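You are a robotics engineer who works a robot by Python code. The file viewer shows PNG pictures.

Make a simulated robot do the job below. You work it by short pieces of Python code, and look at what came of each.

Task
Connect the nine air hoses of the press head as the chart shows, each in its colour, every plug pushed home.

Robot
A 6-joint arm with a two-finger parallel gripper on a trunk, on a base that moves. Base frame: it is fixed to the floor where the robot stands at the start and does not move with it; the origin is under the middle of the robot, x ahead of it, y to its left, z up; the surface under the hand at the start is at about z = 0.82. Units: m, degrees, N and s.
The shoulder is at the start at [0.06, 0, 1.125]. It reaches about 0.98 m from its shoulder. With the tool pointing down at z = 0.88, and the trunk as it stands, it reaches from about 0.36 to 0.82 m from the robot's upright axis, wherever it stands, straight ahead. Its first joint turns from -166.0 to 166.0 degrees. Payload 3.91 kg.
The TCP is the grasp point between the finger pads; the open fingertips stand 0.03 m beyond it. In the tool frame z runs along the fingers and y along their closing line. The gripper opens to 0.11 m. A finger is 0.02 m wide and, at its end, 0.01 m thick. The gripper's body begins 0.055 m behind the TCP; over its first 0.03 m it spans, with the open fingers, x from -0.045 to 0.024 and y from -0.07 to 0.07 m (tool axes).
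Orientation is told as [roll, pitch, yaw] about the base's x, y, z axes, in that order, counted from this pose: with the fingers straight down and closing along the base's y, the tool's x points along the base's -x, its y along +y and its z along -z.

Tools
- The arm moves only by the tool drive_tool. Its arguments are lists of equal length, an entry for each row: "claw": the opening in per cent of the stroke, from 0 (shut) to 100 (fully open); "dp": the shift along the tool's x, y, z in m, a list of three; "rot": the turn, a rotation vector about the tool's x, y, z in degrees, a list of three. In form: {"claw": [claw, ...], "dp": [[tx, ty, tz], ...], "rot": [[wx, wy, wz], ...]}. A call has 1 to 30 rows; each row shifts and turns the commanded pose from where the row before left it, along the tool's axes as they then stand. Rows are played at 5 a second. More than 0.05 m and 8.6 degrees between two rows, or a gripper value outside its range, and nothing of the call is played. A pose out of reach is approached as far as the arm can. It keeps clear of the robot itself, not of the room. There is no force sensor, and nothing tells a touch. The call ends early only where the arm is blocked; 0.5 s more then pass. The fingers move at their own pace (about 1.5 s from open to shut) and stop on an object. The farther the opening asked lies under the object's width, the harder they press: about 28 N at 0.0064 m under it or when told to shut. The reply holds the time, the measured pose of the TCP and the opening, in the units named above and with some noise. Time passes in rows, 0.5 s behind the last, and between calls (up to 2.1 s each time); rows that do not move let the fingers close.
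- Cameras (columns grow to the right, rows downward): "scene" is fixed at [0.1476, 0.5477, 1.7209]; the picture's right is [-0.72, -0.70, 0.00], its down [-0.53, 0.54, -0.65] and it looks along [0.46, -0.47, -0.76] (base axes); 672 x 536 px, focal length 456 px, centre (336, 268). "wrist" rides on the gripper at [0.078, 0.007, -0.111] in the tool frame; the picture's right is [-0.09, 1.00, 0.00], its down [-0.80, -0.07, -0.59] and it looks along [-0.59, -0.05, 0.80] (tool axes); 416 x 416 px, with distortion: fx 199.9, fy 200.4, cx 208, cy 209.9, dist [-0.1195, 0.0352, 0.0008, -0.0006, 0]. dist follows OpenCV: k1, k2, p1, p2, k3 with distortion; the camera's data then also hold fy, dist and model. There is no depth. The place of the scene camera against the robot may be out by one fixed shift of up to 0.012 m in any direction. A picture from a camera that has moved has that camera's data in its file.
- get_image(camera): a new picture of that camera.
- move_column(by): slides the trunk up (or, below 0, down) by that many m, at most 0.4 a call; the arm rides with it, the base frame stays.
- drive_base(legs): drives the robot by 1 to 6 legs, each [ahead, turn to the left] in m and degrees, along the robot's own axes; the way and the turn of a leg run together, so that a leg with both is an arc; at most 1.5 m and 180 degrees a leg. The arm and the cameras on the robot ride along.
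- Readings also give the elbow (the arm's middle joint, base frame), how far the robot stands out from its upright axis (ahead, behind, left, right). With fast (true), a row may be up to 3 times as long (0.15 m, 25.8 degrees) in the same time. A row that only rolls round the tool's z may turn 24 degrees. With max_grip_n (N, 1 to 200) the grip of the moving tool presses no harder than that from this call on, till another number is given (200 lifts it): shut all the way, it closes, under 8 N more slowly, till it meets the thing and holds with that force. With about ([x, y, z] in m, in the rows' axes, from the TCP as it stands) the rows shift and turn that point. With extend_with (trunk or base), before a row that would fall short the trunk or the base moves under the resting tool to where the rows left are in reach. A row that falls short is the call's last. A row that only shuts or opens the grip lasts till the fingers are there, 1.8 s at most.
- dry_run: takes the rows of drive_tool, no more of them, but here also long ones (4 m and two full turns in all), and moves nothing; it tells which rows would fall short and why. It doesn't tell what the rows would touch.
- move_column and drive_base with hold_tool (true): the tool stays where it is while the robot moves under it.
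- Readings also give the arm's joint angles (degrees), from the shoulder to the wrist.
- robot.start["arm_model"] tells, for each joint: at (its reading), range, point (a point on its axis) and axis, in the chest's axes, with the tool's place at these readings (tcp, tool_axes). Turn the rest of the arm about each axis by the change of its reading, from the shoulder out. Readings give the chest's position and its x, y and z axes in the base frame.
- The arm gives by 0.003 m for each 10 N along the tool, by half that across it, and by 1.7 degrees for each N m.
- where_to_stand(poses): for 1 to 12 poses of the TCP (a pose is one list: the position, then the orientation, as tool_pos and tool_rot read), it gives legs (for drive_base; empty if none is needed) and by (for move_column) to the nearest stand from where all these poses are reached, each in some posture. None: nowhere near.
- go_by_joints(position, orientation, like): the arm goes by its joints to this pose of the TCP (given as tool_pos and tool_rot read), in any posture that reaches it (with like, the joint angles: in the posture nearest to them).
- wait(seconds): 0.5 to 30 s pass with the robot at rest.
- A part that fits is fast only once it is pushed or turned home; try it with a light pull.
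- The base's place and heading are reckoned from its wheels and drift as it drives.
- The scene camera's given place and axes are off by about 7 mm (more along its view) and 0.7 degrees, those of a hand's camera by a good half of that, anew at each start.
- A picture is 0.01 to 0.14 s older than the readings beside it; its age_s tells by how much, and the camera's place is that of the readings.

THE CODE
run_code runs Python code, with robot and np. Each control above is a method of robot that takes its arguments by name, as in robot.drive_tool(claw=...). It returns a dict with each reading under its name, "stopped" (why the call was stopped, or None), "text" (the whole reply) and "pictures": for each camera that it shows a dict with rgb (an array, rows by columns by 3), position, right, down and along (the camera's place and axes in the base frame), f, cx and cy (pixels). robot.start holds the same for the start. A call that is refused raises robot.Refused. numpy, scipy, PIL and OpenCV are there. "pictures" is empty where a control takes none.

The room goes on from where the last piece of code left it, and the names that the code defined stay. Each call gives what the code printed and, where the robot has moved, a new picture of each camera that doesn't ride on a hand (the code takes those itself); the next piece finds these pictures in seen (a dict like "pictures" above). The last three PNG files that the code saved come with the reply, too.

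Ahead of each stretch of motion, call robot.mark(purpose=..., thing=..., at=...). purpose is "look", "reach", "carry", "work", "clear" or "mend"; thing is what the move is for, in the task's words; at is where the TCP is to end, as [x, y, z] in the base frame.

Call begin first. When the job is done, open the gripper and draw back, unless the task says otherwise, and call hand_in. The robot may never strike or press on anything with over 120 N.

Request:
begin()

```text
The code runs in /workdir/runs/start0.
time_s: 0.0
tool_pos: [0.413, -0.116, 1.257]
tool_rot: [0.0, 0.0, -0.1]
grip_width: 0.1101
joint angles: [18.1, -4.6, 0.0, 110.5, 0.0, 74.0, -18.0]
elbow: [0.066, -0.0021, 1.5257]
trunk travel left (down, up): [-0.55, 0.06]
robot x, y, heading: [-0.0005, 0.0008, 0.0]
stands out: [0.463, 0.26, 0.263, 0.263]
chest position: [-0.0004, -0.0012, 1.1249]
chest axes: [[1.0, 0.0, 0.0], [0.0, 1.0, 0.0], [0.0, 0.0, 1.0]]
at 0 s; pictures: scene
```

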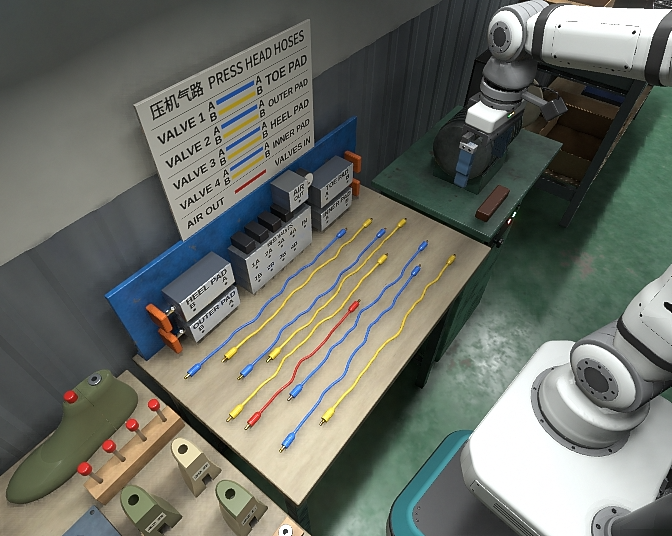

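```python
from PIL import Image
import cv2, json
print({k:v for k,v in robot.start.items() if k not in('pictures',)})
s=robot.get_image(camera="scene"); w=robot.get_image(camera="wrist")
S=s['pictures']['scene']; W=w['pictures']['wrist']
print({k:v for k,v in S.items() if k!='rgb'}); print({k:v for k,v in W.items() if k!='rgb'})
Image.fromarray(S['rgb']).crop((100,0,400,260)).resize((1200,1040),Image.LANCZOS).save('a.png')
Image.fromarray(S['rgb']).crop((130,150,480,470)).resize((1400,1280),Image.LANCZOS).save('b.png')
Image.fromarray(W['rgb']).resize((1040,1040),Image.LANCZOS).save('c.png')
```

```text
{'stopped': None, 'text': 'time_s: 0.0\ntool_pos: [0.413, -0.116, 1.257]\ntool_rot: [0.0, 0.0, -0.1]\ngrip_width: 0.1101\njoint angles: [18.1, -4.6, 0.0, 110.5, 0.0, 74.0, -18.0]\nelbow: [0.066, -0.0021, 1.5257]\ntrunk travel left (down, up): [-0.55, 0.06]\nrobot x, y, heading: [-0.0005, 0.0008, 0.0]\nstands out: [0.463, 0.26, 0.263, 0.263]\nchest position: [-0.0004, -0.0012, 1.1249]\nchest axes: [[1.0, 0.0, 0.0], [0.0, 1.0, 0.0], [0.0, 0.0, 1.0]]', 'time_s': 0.0, 'tool_pos': [0.413, -0.116, 1.257], 'tool_rot': [0.0, 0.0, -0.1], 'grip_width': 0.1101, 'joint angles': [18.1, -4.6, 0.0, 110.5, 0.0, 74.0, -18.0], 'elbow': [0.066, -0.0021, 1.5257], 'trunk travel left (down, up)': [-0.55, 0.06], 'robot x, y, heading': [-0.0005, 0.0008, 0.0], 'stands out': [0.463, 0.26, 0.263, 0.263], 'chest position': [-0.0004, -0.0012, 1.1249], 'chest axes': [[1.0, 0.0, 0.0], [0.0, 1.0, 0.0], [0.0, 0.0, 1.0]], 'arm_model': {'at': [18.09, -4.59, 0.0, 110.5, -0.03, 74.05, -18.03], 'range': [[-164.0, 164.0], [-84.0, 118.0], [0.0, 0.0], [2.0, 147.0], [-164.0, 164.0], [-115.0, 115.0], [-172.0, 172.0]], 'point': [[0.06, 0.0, -0.1598], [0.06, 0.0, 0.0002], [0.0508, 0.003, 0.1198], [0.0653, -0.0018,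 0.4019], [0.1834, -0.0404, 0.4058], [0.4134, -0.1155, 0.3368], [0.4134, -0.1156, 0.2668]], 'axis': [[0.0, 0.0, -1.0], [0.3106, 0.9506, 0.0], [0.0, 0.0, 0.0], [0.3106, 0.9506, 0.0], [0.9141, -0.2987, -0.2742], [0.3104, 0.9506, -0.0004], [0.0005, -0.0007, -1.0]], 'slides': [False, False, False, False, False, False, False], 'tcp': [0.4135, -0.1156, 0.1318], 'tool_axes': [[-1.0, 0.001, -0.0005], [0.001, 1.0, -0.0007], [0.0005, -0.0007, -1.0]]}}
{'position': array([0.1476, 0.5477, 1.7209]), 'right': array([-0.7172, -0.6969,  0.    ]), 'down': array([-0.5276,  0.543 , -0.6533]), 'along': array([ 0.4553, -0.4686, -0.7571]), 'f': 456.5, 'cx': 336.0, 'cy': 268.0, 'age_s': 0.041}
{'position': array([ 0.3353, -0.108 ,  1.3667]), 'right': array([ 8.810e-02,  9.961e-01, -8.000e-04]), 'down': array([ 0.8006, -0.0703,  0.5949]), 'along': array([ 0.5926, -0.053 , -0.8038]), 'f': 199.9, 'cx': 208.0, 'cy': 209.9, 'fy': 200.4, 'dist': array([-0.1195,  0.0352,  0.0008, -0.0006,  0.    ]), 'model': 'radial', 'age_s': 0.039}
at 0 s; pictures: a.png, b.png, c.png
```

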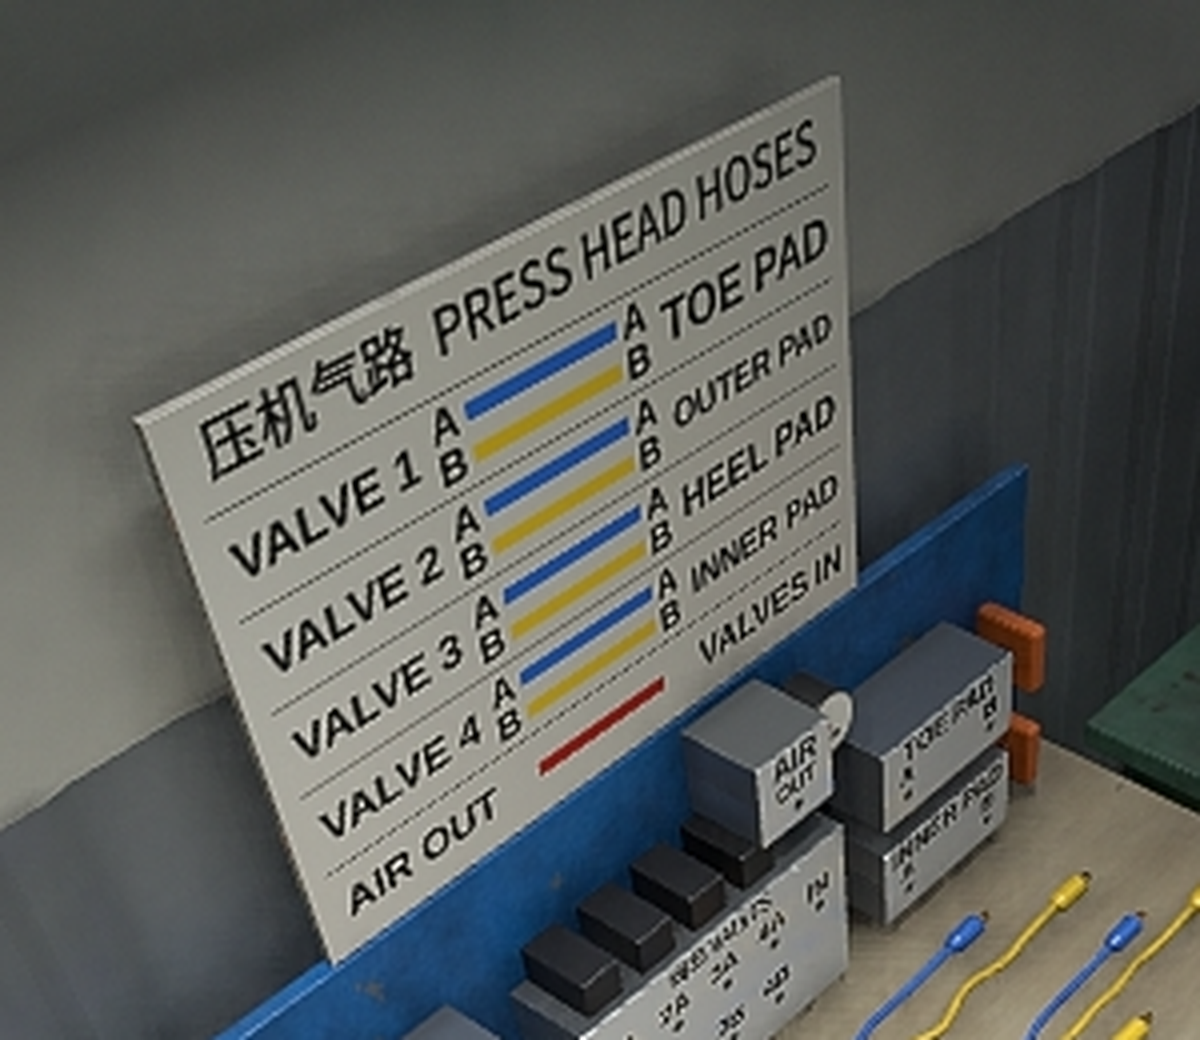

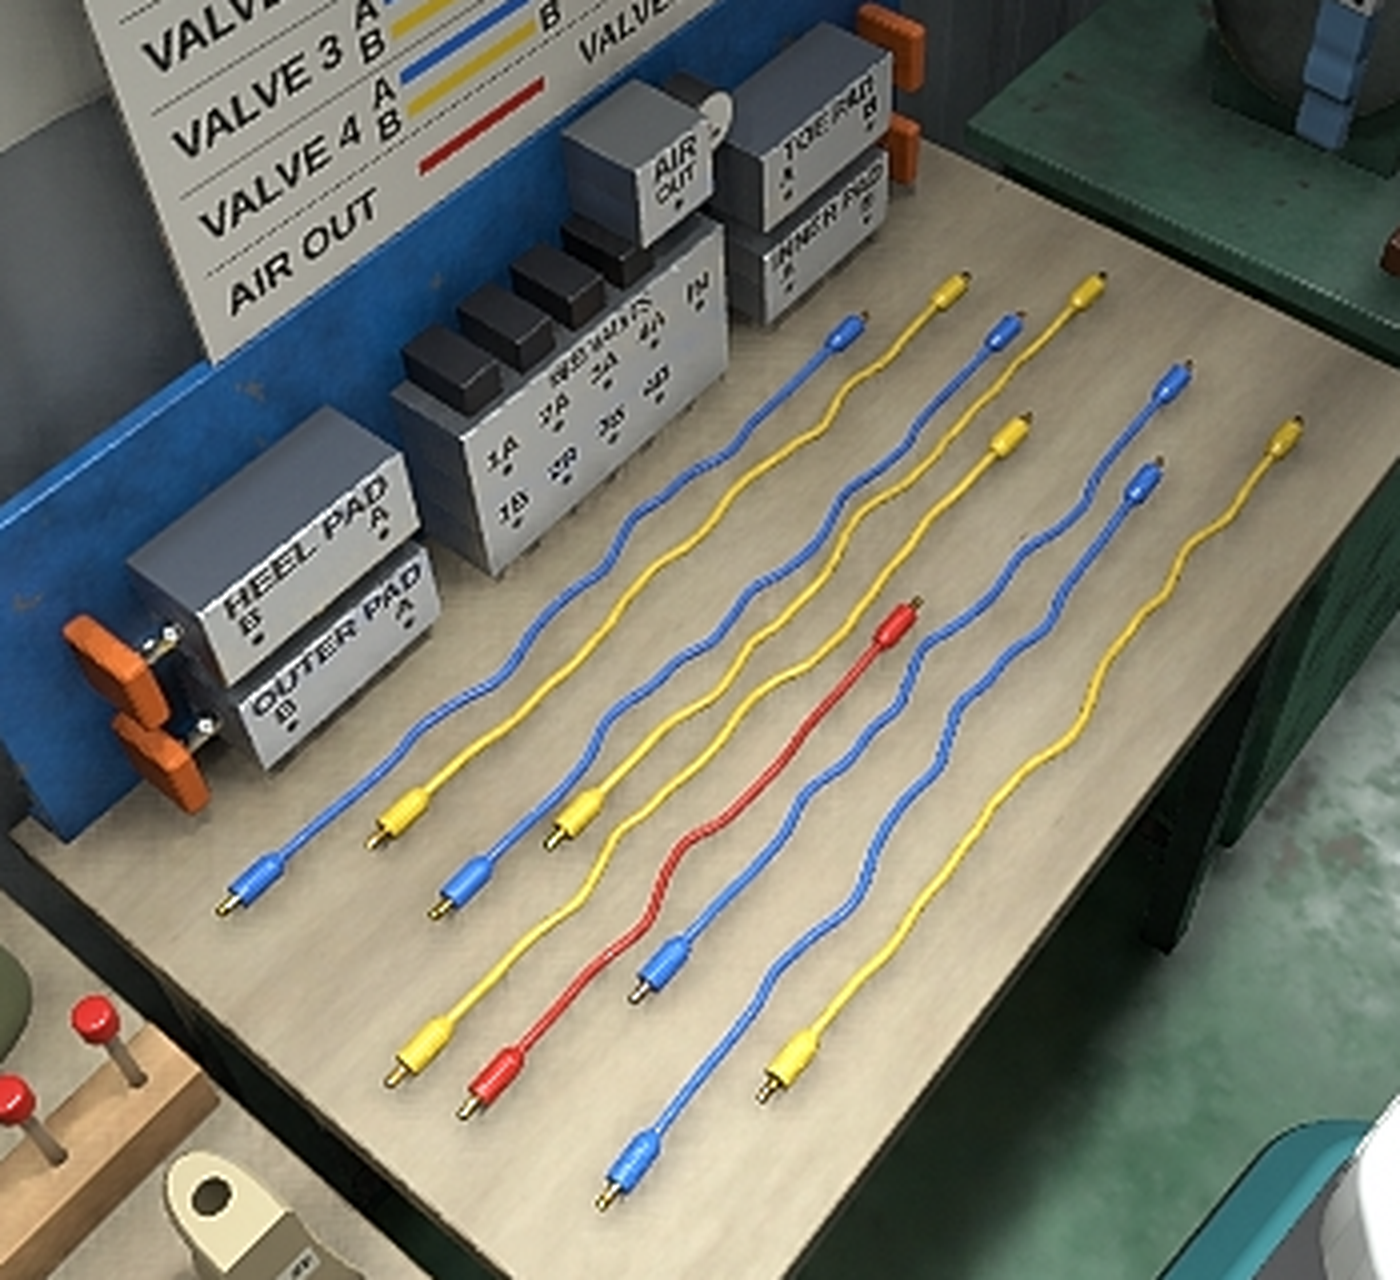

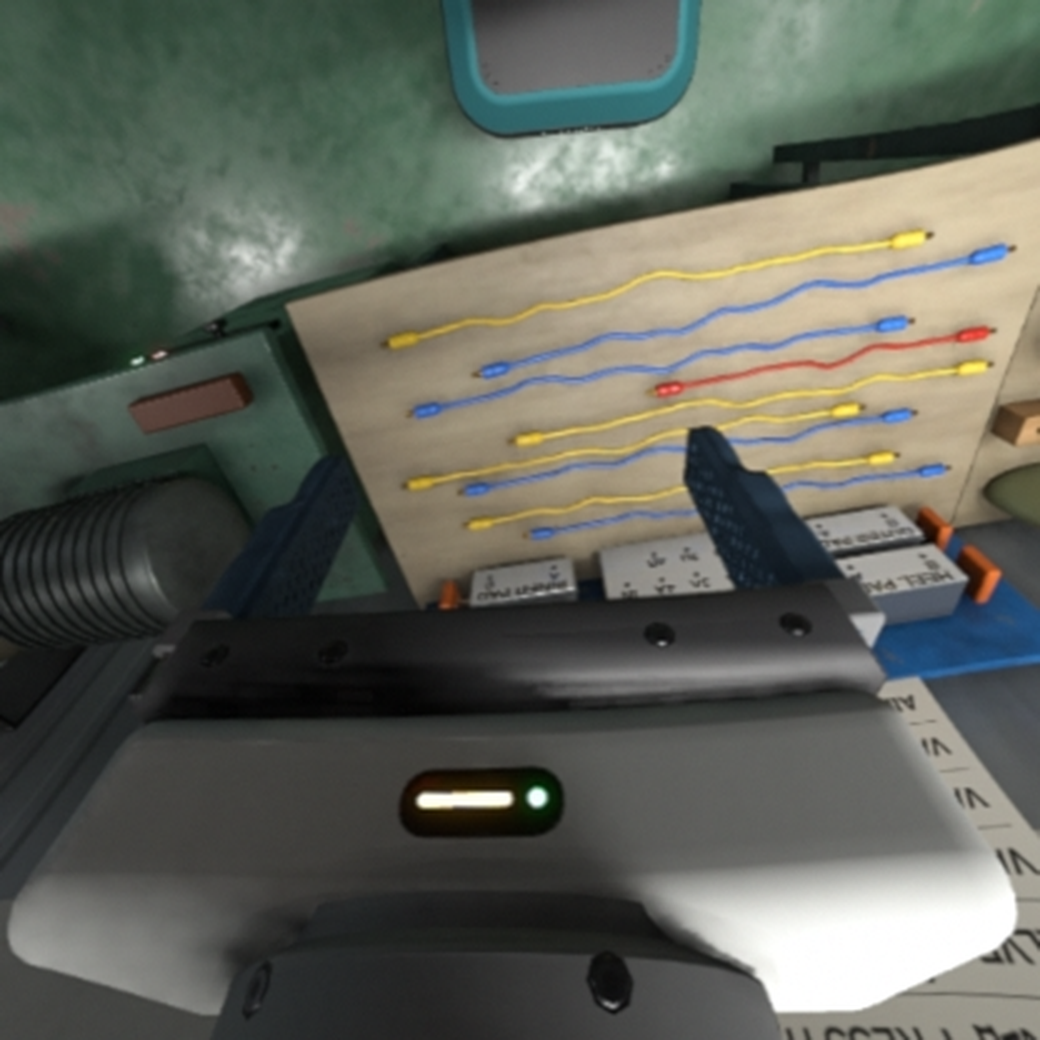

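```python
from scipy.spatial.transform import Rotation as Rot
from scipy.optimize import least_squares
np.set_printoptions(precision=4,suppress=True,linewidth=160)
R0=np.diag([-1.,1,-1])
def rpy2R(r): return Rot.from_euler('xyz',r,degrees=True).as_matrix()@R0
def R2rpy(R): return Rot.from_matrix(R@R0.T).as_euler('xyz',degrees=True)
def grab(cam,n=6):
    ims=[];ps=[];rs=[]
    for i in range(n):
        r=robot.get_image(camera=cam); p=r['pictures'][cam]; ims.append(p['rgb'].astype(np.float32)); ps.append(p); rs.append(r)
    P=dict(ps[-1]); P['rgb']=np.mean(ims,0)
    for k in ('position','right','down','along'): P[k]=np.mean([p[k] for p in ps],0)
    P['r']=rs[-1]; P['rs']=[{k:v for k,v in r.items() if k!='pictures'} for r in rs]
    return P
def Kd(P):
    K=np.array([[P['f'],0,P['cx']],[0,P.get('fy',P['f']),P['cy']],[0,0,1.]]); d=np.array(P.get('dist',np.zeros(5)),float); return K,d
def camR(P):
    M=np.array([P['right'],P['down'],P['along']]).T; u,_,vt=np.linalg.svd(M); return u@vt
def ray(P,uv):
    K,d=Kd(P); n=cv2.undistortPointsIter(np.array(uv,float).reshape(-1,1,2),K,d,None,None,(3,50,1e-9)).reshape(-1,2)
    v=np.c_[n,np.ones(len(n))]@camR(P).T; v/=np.linalg.norm(v,axis=1)[:,None]; return v[0] if np.ndim(uv)==1 else v
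def proj(P,X):
    K,d=Kd(P); Y=(np.atleast_2d(X)-P['position'])@camR(P)
    u=cv2.projectPoints(Y.reshape(-1,1,3),np.zeros(3),np.zeros(3),K,d)[0].reshape(-1,2); return u[0] if np.ndim(X)==1 else u
def onz(P,uv,z):
    v=ray(P,uv); return P['position']+v*((z-P['position'][2])/v[...,2])[...,None]
def tri(obs):
    A=np.zeros((3,3));b=np.zeros(3)
    for P,uv in obs:
        v=ray(P,uv); M=np.eye(3)-np.outer(v,v); A+=M;b+=M@P['position']
    X=np.linalg.solve(A,b); return X,[np.round(proj(P,X)-uv,1) for P,uv in obs]
from PIL import ImageDraw
def crop(P,box,sc,name,pts=None,grid=10,gain=1.0):
    a=np.clip(P['rgb']*gain,0,255).astype(np.uint8) if isinstance(P,dict) else P
    im=Image.fromarray(a).crop(box).resize((int((box[2]-box[0])*sc),int((box[3]-box[1])*sc)),Image.BICUBIC)
    d=ImageDraw.Draw(im)
    if grid:
        for x in range((box[0]//grid+1)*grid,box[2],grid):
            X=(x+.5-box[0])*sc; d.line([X,0,X,8],fill=(255,0,255)); d.text((X-8,9),str(x),fill=(255,0,255))
        for y in range((box[1]//grid+1)*grid,box[3],grid):
            Y=(y+.5-box[1])*sc; d.line([0,Y,8,Y],fill=(255,0,255)); d.text((10,Y-5),str(y),fill=(255,0,255))
    if pts is not None:
        for p in np.atleast_2d(pts):
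            X=(p[0]+.5-box[0])*sc;Y=(p[1]+.5-box[1])*sc; d.ellipse([X-2,Y-2,X+2,Y+2],outline=(0,255,0))
    if name: im.save(name)
    return im
S0=grab('scene',10); W0=grab('wrist',10)
print(W0['r'].keys(), W0['r']['text'])
crop(S0,(150,220,320,360),8,'a.png'); crop(S0,(250,150,380,270),10,'b.png'); crop(W0,(140,80,416,260),5,'c.png')
```

```text
dict_keys(['stopped', 'text', 'taken', 'pictures']) taken
at 0 s; pictures: a.png, b.png, c.png
```

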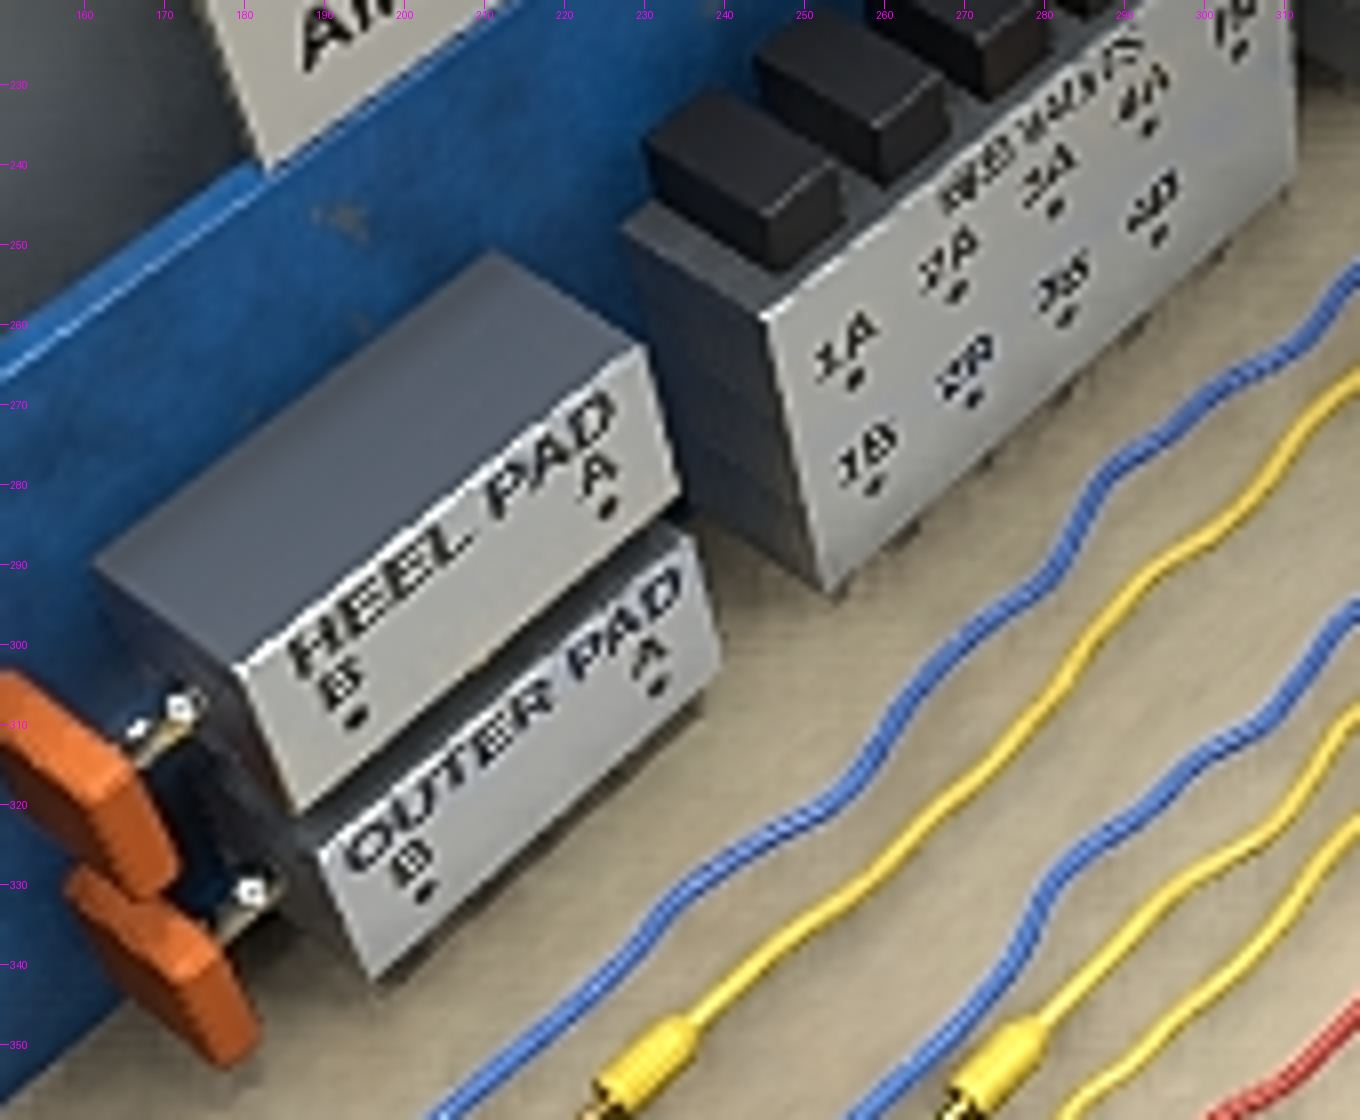

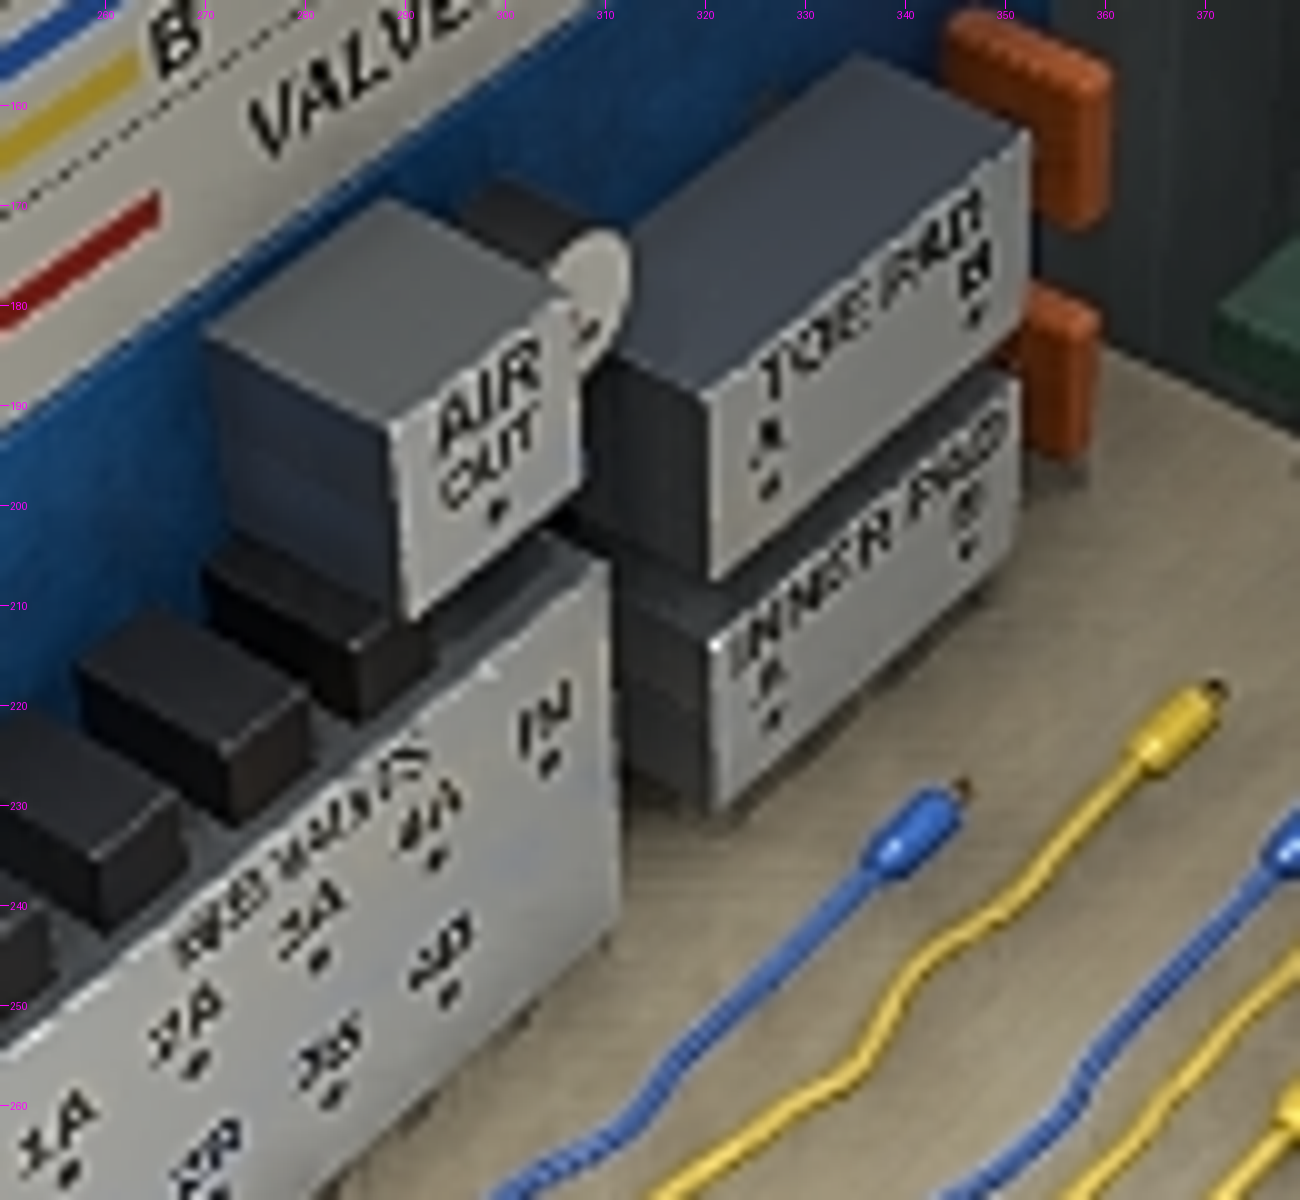

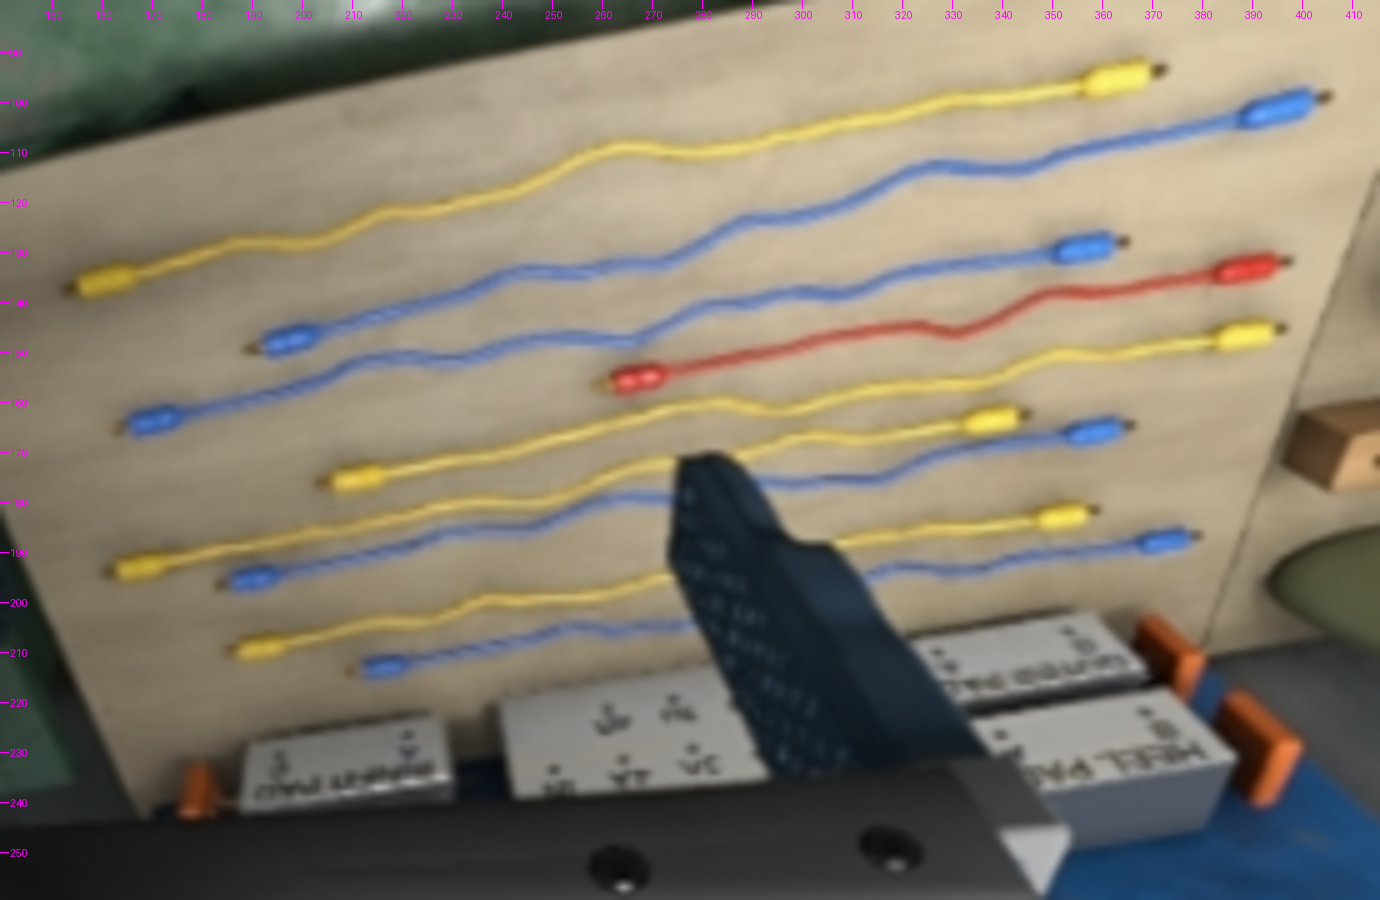

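```python
def darkc(P,uv,r=2.2):
    g=P['rgb'].mean(2); u=np.array(uv,float)
    for it in range(4):
        x0,y0=int(round(u[0])),int(round(u[1])); R=int(r+2)
        yy,xx=np.mgrid[y0-R:y0+R+1,x0-R:x0+R+1]; p=g[yy,xx]; d=np.hypot(xx-u[0],yy-u[1])
        bg=np.median(p[(d>r)&(d<r+1.6)]); wt=np.clip(bg-p-0.1*(bg-p.min()),0,None)*np.clip(r+.5-d,0,1)
        u=np.array([(wt*xx).sum(),(wt*yy).sum()])/wt.sum()
    return u
ps={'HB':(193.9,309.1),'HA':(225.4,283),'OB':(202.5,330.9),'OA':(231.6,305.3),'1A':(256.4,266.9),'1B':(258.6,280.3),'2A':(269,256),'2B':(271.1,269.3),'3A':(281.4,245.5),'3B':(282.8,259),'4A':(293.1,235.3),'4B':(294.4,249),'IN':(304.5,225.7),'AIR':(299.3,200.6),'TA':(326.5,198.1),'TB':(347,181.1),'IA':(326.9,221.3),'IB':(346.1,204.5)}
ps={k:darkc(S0,v,1.8) for k,v in ps.items()}
pw={'IB':(195.5,230.5),'IA':(220.9,226.9),'4B':(261.1,221.5),'3B':(274.1,219.5),'IN':(250.3,233.7),'4A':(264.3,231.7),'3A':(278.1,229.3),'OA':(327.1,210.1),'OB':(353.5,205.1),'HA':(339.5,226.7),'HB':(368.7,222.1)}
for k in pw: print(k,*tri([(S0,ps[k]),(W0,np.array(pw[k]))]))
# plugs
sc_=lambda X,Y:np.array([130+X/4-.5,150+Y/4-.5]); wr_=lambda X,Y:np.array([140+X/5-.5,80+Y/5-.5])
plug_px={
'b1L':(sc_(257,878),wr_(1163,541)),'b1R':(sc_(846,333),wr_(383,667)),
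'y1L':(sc_(402,813),wr_(1063,517)),'y1R':(sc_(950,291),wr_(257,648)),
'b2L':(sc_(466,882),wr_(1095,431)),'b2R':(sc_(1003,333),wr_(253,579)),
'y2L':(sc_(578,813),wr_(990,420)),'y2R':(sc_(1087,292),wr_(139,567)),
'y3L':(sc_(422,1048),wr_(1244,335)),'y3R':(sc_(1010,437),wr_(356,478)),
'rL':(sc_(496,1076),wr_(1247,269)),'rR':(sc_(895,625),wr_(638,379)),
'b3L':(sc_(662,963),wr_(1084,248)),'b3R':(sc_(1172,383),wr_(152,421)),
'b4L':(sc_(632,1160),wr_(1277,109)),'b4R':(sc_(1143,483),wr_(289,341)),
'y4L':(sc_(793,1059),wr_(1118,78)),'y4R':(sc_(1284,438),wr_(106,281))}
for k,(a,b) in plug_px.items(): print(k,*tri([(S0,a),(W0,b)]))
crop(S0,(170,330,350,465),7,'a.png'); crop(S0,(320,205,470,320),8,'b.png')
```

```text
IB [ 0.8276 -0.1982  0.8288] [array([0.8, 1.7]), array([-0.1,  1.5])]
IA [ 0.8144 -0.1048  0.8327] [array([0.8, 1.6]), array([-0.1,  1.4])]
4B [0.7941 0.0354 0.8424] [array([1. , 1.8]), array([-0. ,  1.5])]
3B [0.7891 0.0804 0.8424] [array([1. , 1.8]), array([-0. ,  1.5])]
IN [ 0.801  -0.01    0.8909] [array([0.8, 1.7]), array([-0.1,  1.5])]
4A [0.7945 0.0353 0.8929] [array([0.8, 1.7]), array([-0.1,  1.5])]
3A [0.7883 0.08   0.8934] [array([0.9, 1.8]), array([-0.1,  1.6])]
OA [0.764  0.2625 0.8436] [array([1.3, 2. ]), array([-0. ,  1.6])]
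OB [0.7506 0.3529 0.8458] [array([1.7, 2.5]), array([0., 2.])]
HA [0.7641 0.2622 0.9281] [array([1.1, 1.9]), array([-0. ,  1.6])]
HB [0.7519 0.3527 0.9309] [array([1.1, 1.9]), array([-0. ,  1.5])]
b1L [0.7004 0.4174 0.8216] [array([1.8, 2.4]), array([-0. ,  1.9])]
b1R [ 0.7705 -0.1182  0.8082] [array([1.1, 1.9]), array([-0. ,  1.8])]
y1L [0.677  0.3375 0.8208] [array([1.7, 2.3]), array([0. , 1.9])]
y1R [ 0.7498 -0.2056  0.8032] [array([1.1, 1.8]), array([0. , 1.8])]
b2L [0.6169 0.3391 0.8206] [array([2.1, 2.5]), array([0. , 2.3])]
b2R [ 0.6936 -0.2001  0.8029] [array([1.4, 2. ]), array([0.1, 2.1])]
y2L [0.6067 0.2679 0.8184] [array([2.1, 2.4]), array([0.1, 2.4])]
y2R [ 0.6775 -0.2748  0.8027] [array([1.5, 1.9]), array([0.2, 2.1])]
y3L [0.559  0.4133 0.8207] [array([2.3, 2.6]), array([-0.1,  2.4])]
y3R [ 0.6225 -0.1246  0.8085] [array([1.8, 2. ]), array([0.3, 2.3])]
rL [0.5194 0.3964 0.8223] [array([2.6, 2.6]), array([-0.1,  2.7])]
rR [0.5694 0.0456 0.814 ] [array([2.2, 2.2]), array([0.3, 2.6])]
b3L [0.5048 0.2956 0.8192] [array([2.9, 2.7]), array([0.1, 3. ])]
b3R [ 0.5759 -0.2442  0.8048] [array([2.2, 1.9]), array([0.6, 2.6])]
b4L [0.4376 0.3761 0.8218] [array([3.3, 2.9]), array([-0.2,  3.6])]
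b4R [ 0.5326 -0.1549  0.8095] [array([2.4, 1.9]), array([0.6, 2.7])]
y4L [0.4179 0.2844 0.8213] [array([3.1, 2.5]), array([0. , 3.4])]
y4R [ 0.4879 -0.2509  0.8124] [array([2.7, 1.6]), array([1., 3.])]
at 0 s; pictures: a.png, b.png
```

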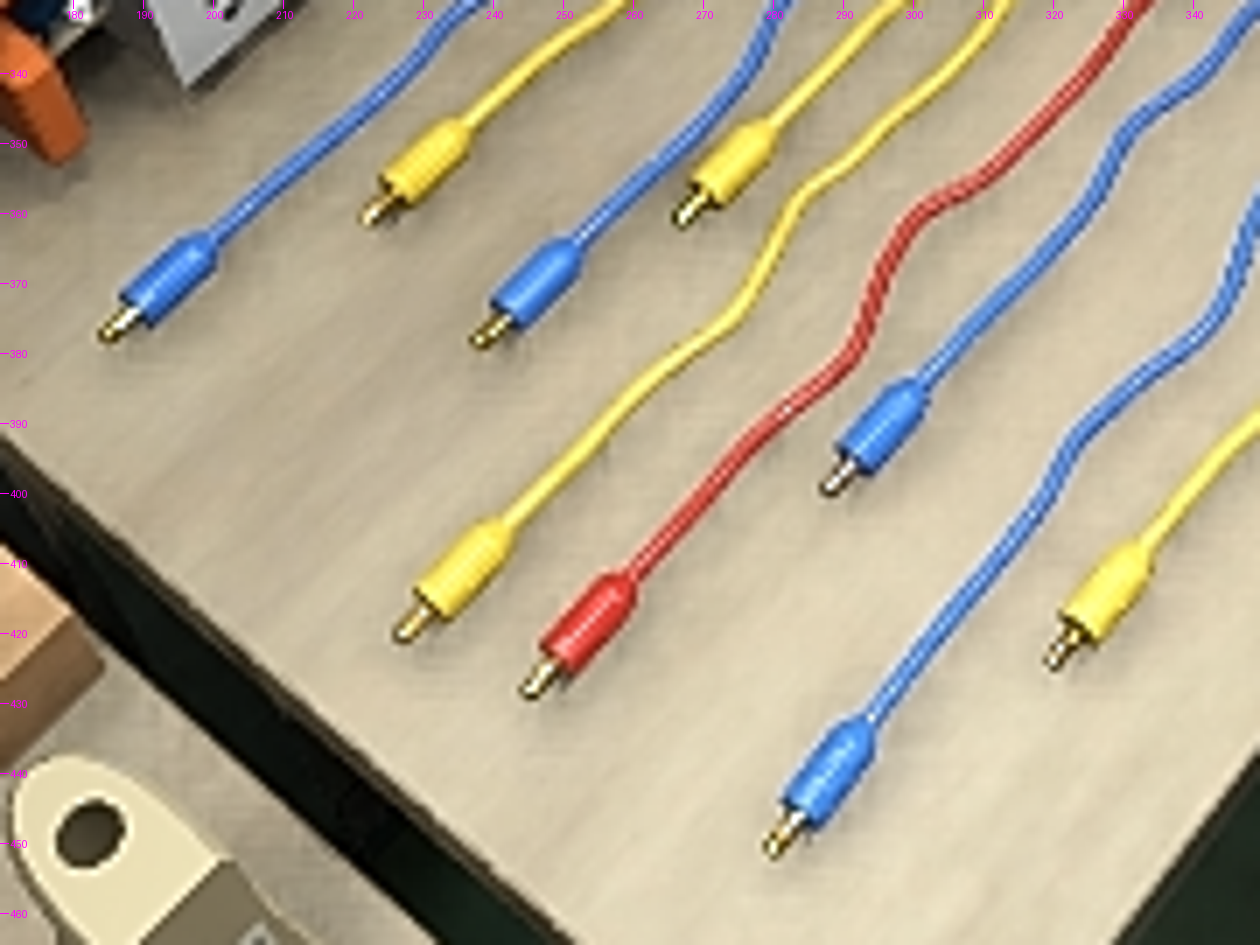

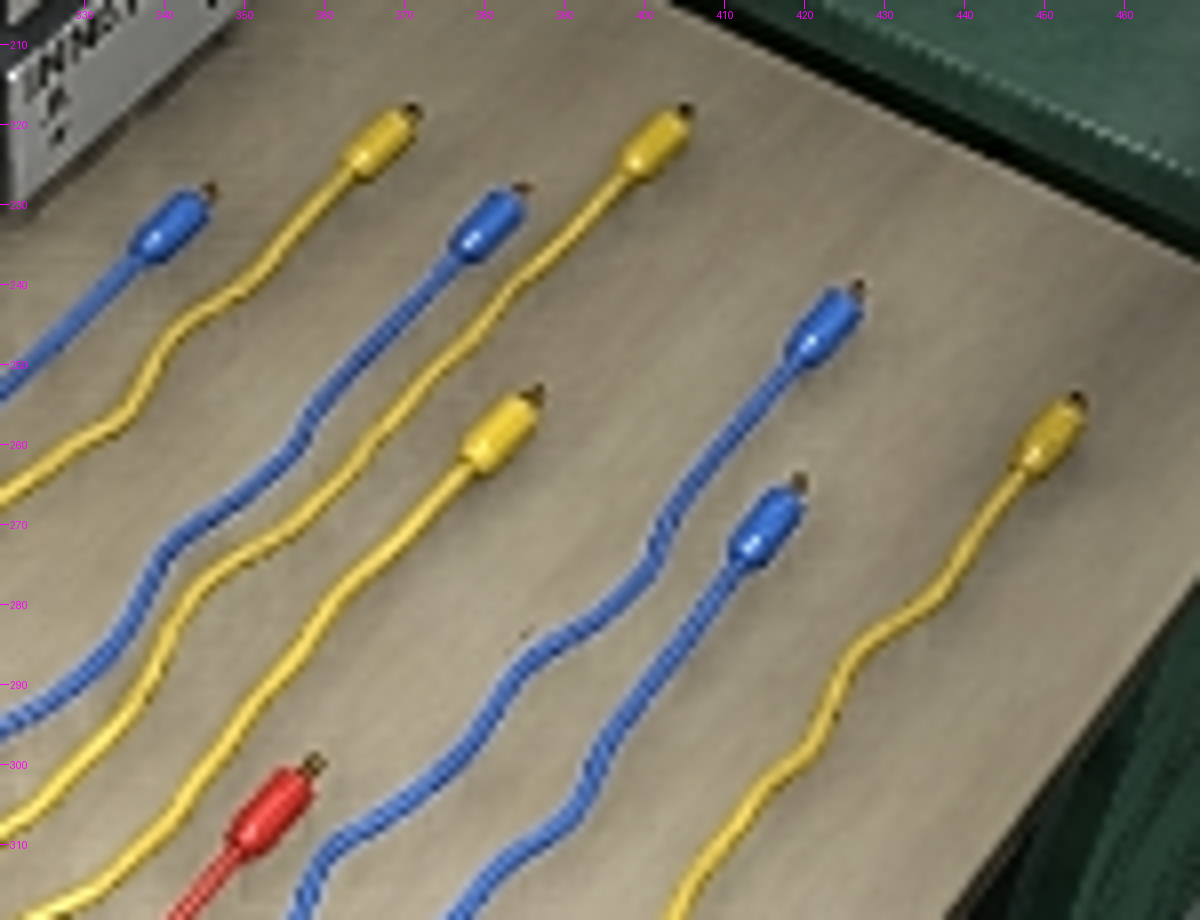

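```python
print([ (r.keys()) for r in W0['rs'][:1]])
pp=[robot.get_image(camera='wrist')['pictures']['wrist'] for i in range(5)]
for p in pp: print(p['position'],p['along'],p['right'])
def adj(P,x):
    Q=dict(P); R=camR(P)@Rot.from_rotvec(x[3:6]).as_matrix(); Q['position']=P['position']+camR(P)@x[:3]
    Q['right'],Q['down'],Q['along']=R.T; return Q
def portsmodel(m):
    x0,y0,yaw,zB,zA,zL,zU,zair,sp,uLA,uLB,uRA,uRB,uair=m
    N=np.array([np.cos(yaw),np.sin(yaw),0]);L=np.array([-np.sin(yaw),np.cos(yaw),0]);O=np.array([x0,y0,0]);Z=np.array([0,0,1.])
    D={}
    for i in range(1,5): D[f'{i}A']=((3-i)*sp,zA); D[f'{i}B']=((3-i)*sp,zB)
    D.update(IN=(-2*sp,zA),OA=(uLA,zL),OB=(uLB,zL),HA=(uLA,zU),HB=(uLB,zU),IA=(uRA,zL),IB=(uRB,zL),TA=(uRA,zU),TB=(uRB,zU),AIR=(uair,zair))
    return {k:O+u*L+z*Z for k,(u,z) in D.items()},N,L,O
m0=np.array([.789,.08,.14,.85,.9,.85,.93,1.0,.045,.185,.276,-.186,-.28,-.06])
names=list(plug_px)
pl0=np.array([tri([(S0,plug_px[k][0]),(W0,plug_px[k][1])])[0][:2] for k in names])
def res(x):
    Sa=adj(S0,x[:6]);Wa=adj(W0,x[6:12]);PM=portsmodel(x[12:26])[0];z=x[26];pl=np.c_[x[27:].reshape(-1,2),np.full(18,z)]
    r=[x[:3]/.008,x[3:6]/.01,x[6:9]/.003,x[9:12]/.005,[(x[25]+.06)/.1]]
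    r.append(((proj(Sa,np.array([PM[k] for k in ps]))-np.array([ps[k] for k in ps]))/.25).ravel())
    r.append(((proj(Wa,np.array([PM[k] for k in pw]))-np.array([pw[k] for k in pw]))/.3).ravel())
    r.append(((proj(Sa,pl)-np.array([plug_px[k][0] for k in names]))/.5).ravel())
    r.append(((proj(Wa,pl)-np.array([plug_px[k][1] for k in names]))/.4).ravel())
    return np.concatenate(r)
o=least_squares(res,np.r_[np.zeros(12),m0,.82,pl0.ravel()],x_scale=.01)
x=o.x; sd=np.sqrt(np.diag(np.linalg.inv(o.jac.T@o.jac)))
print(o.cost,x[:12],x[12:27],sd[:27],sep='\n')
xs,xw,mm,zp=x[:6],x[6:12],x[12:26],x[26]
PM,N,L,O=portsmodel(mm); Z=np.array([0,0,1.])
def udz(p): p=np.asarray(p); return np.stack([(p-O)@L,-(p-O)@N,p[...,2]],-1)
def xyz(u,d,z): return O+u*L-d*N+z*Z
PL={k:np.r_[x[27+2*i:29+2*i],zp] for i,k in enumerate(names)}
for k in PL: print(k,PL[k],udz(PL[k]))
crop(W0,(50,160,170,270),9,'a.png',gain=2.5); crop(W0,(255,160,375,270),9,'b.png',gain=2.5); crop(S0,(420,0,600,200),6,'c.png',gain=1.3)
```

```text
[dict_keys(['stopped', 'text', 'taken'])]
[ 0.3353 -0.108   1.3667] [ 0.5926 -0.053  -0.8038] [ 0.0881  0.9961 -0.0008]
[ 0.3353 -0.108   1.3667] [ 0.5926 -0.053  -0.8038] [ 0.0881  0.9961 -0.0008]
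[ 0.3353 -0.108   1.3667] [ 0.5926 -0.053  -0.8038] [ 0.0881  0.9961 -0.0008]
[ 0.3353 -0.108   1.3667] [ 0.5926 -0.053  -0.8038] [ 0.0881  0.9961 -0.0008]
[ 0.3353 -0.108   1.3667] [ 0.5926 -0.053  -0.8038] [ 0.0881  0.9961 -0.0008]
9.37778808941656
[ 0.0097 -0.0005 -0.0047 -0.0024  0.0064 -0.0026  0.0008  0.0006  0.0011 -0.0004 -0.0041 -0.0005]
[ 0.7734  0.0736  0.1141  0.8527  0.9028  0.8486  0.9329  0.9967  0.0443  0.1811  0.2717 -0.181  -0.2711 -0.0758  0.8232]
[0.0052 0.0052 0.0072 0.0035 0.0037 0.004  0.0029 0.0029 0.0029 0.0035 0.0036 0.0037 0.0064 0.0038 0.0047 0.0073 0.0068 0.0074 0.0065 0.006  0.0005 0.0021
 0.0031 0.0022 0.0032 0.0014 0.0076]
b1L [0.6926 0.4084 0.8232] [0.3418 0.0422 0.8232]
b1R [ 0.7524 -0.1199  0.8232] [-0.1898  0.0429  0.8232]
y1L [0.6686 0.3287 0.8232] [0.2654 0.0751 0.8232]
y1R [ 0.7289 -0.2031  0.8232] [-0.2698  0.0757  0.8232]
b2L [0.609  0.3304 0.8232] [0.2739 0.1341 0.8232]
b2R [ 0.6744 -0.1977  0.8232] [-0.2582  0.1293  0.8232]
y2L [0.5979 0.2594 0.8232] [0.2046 0.1532 0.8232]
y2R [ 0.6585 -0.27    0.8232] [-0.3282  0.1533  0.8232]
y3L [0.5518 0.4046 0.8232] [0.3541 0.1825 0.8232]
y3R [ 0.6082 -0.1262  0.8232] [-0.1797  0.1869  0.8232]
rL [0.5128 0.3882 0.8232] [0.3423 0.2231 0.8232]
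rR [0.5588 0.0398 0.8232] [-0.0091  0.2171  0.8232]
b3L [0.4974 0.2874 0.8232] [0.2439 0.2499 0.8232]
b3R [ 0.5609 -0.2414  0.8232] [-0.2887  0.247   0.8232]
b4L [0.4313 0.3684 0.8232] [0.3319 0.3063 0.8232]
b4R [ 0.5207 -0.1562  0.8232] [-0.1994  0.2773  0.8232]
y4L [0.4114 0.2771 0.8232] [0.2435 0.3364 0.8232]
y4R [ 0.4775 -0.2514  0.8232] [-0.2892  0.331   0.8232]
at 0 s; pictures: a.png, b.png, c.png
```

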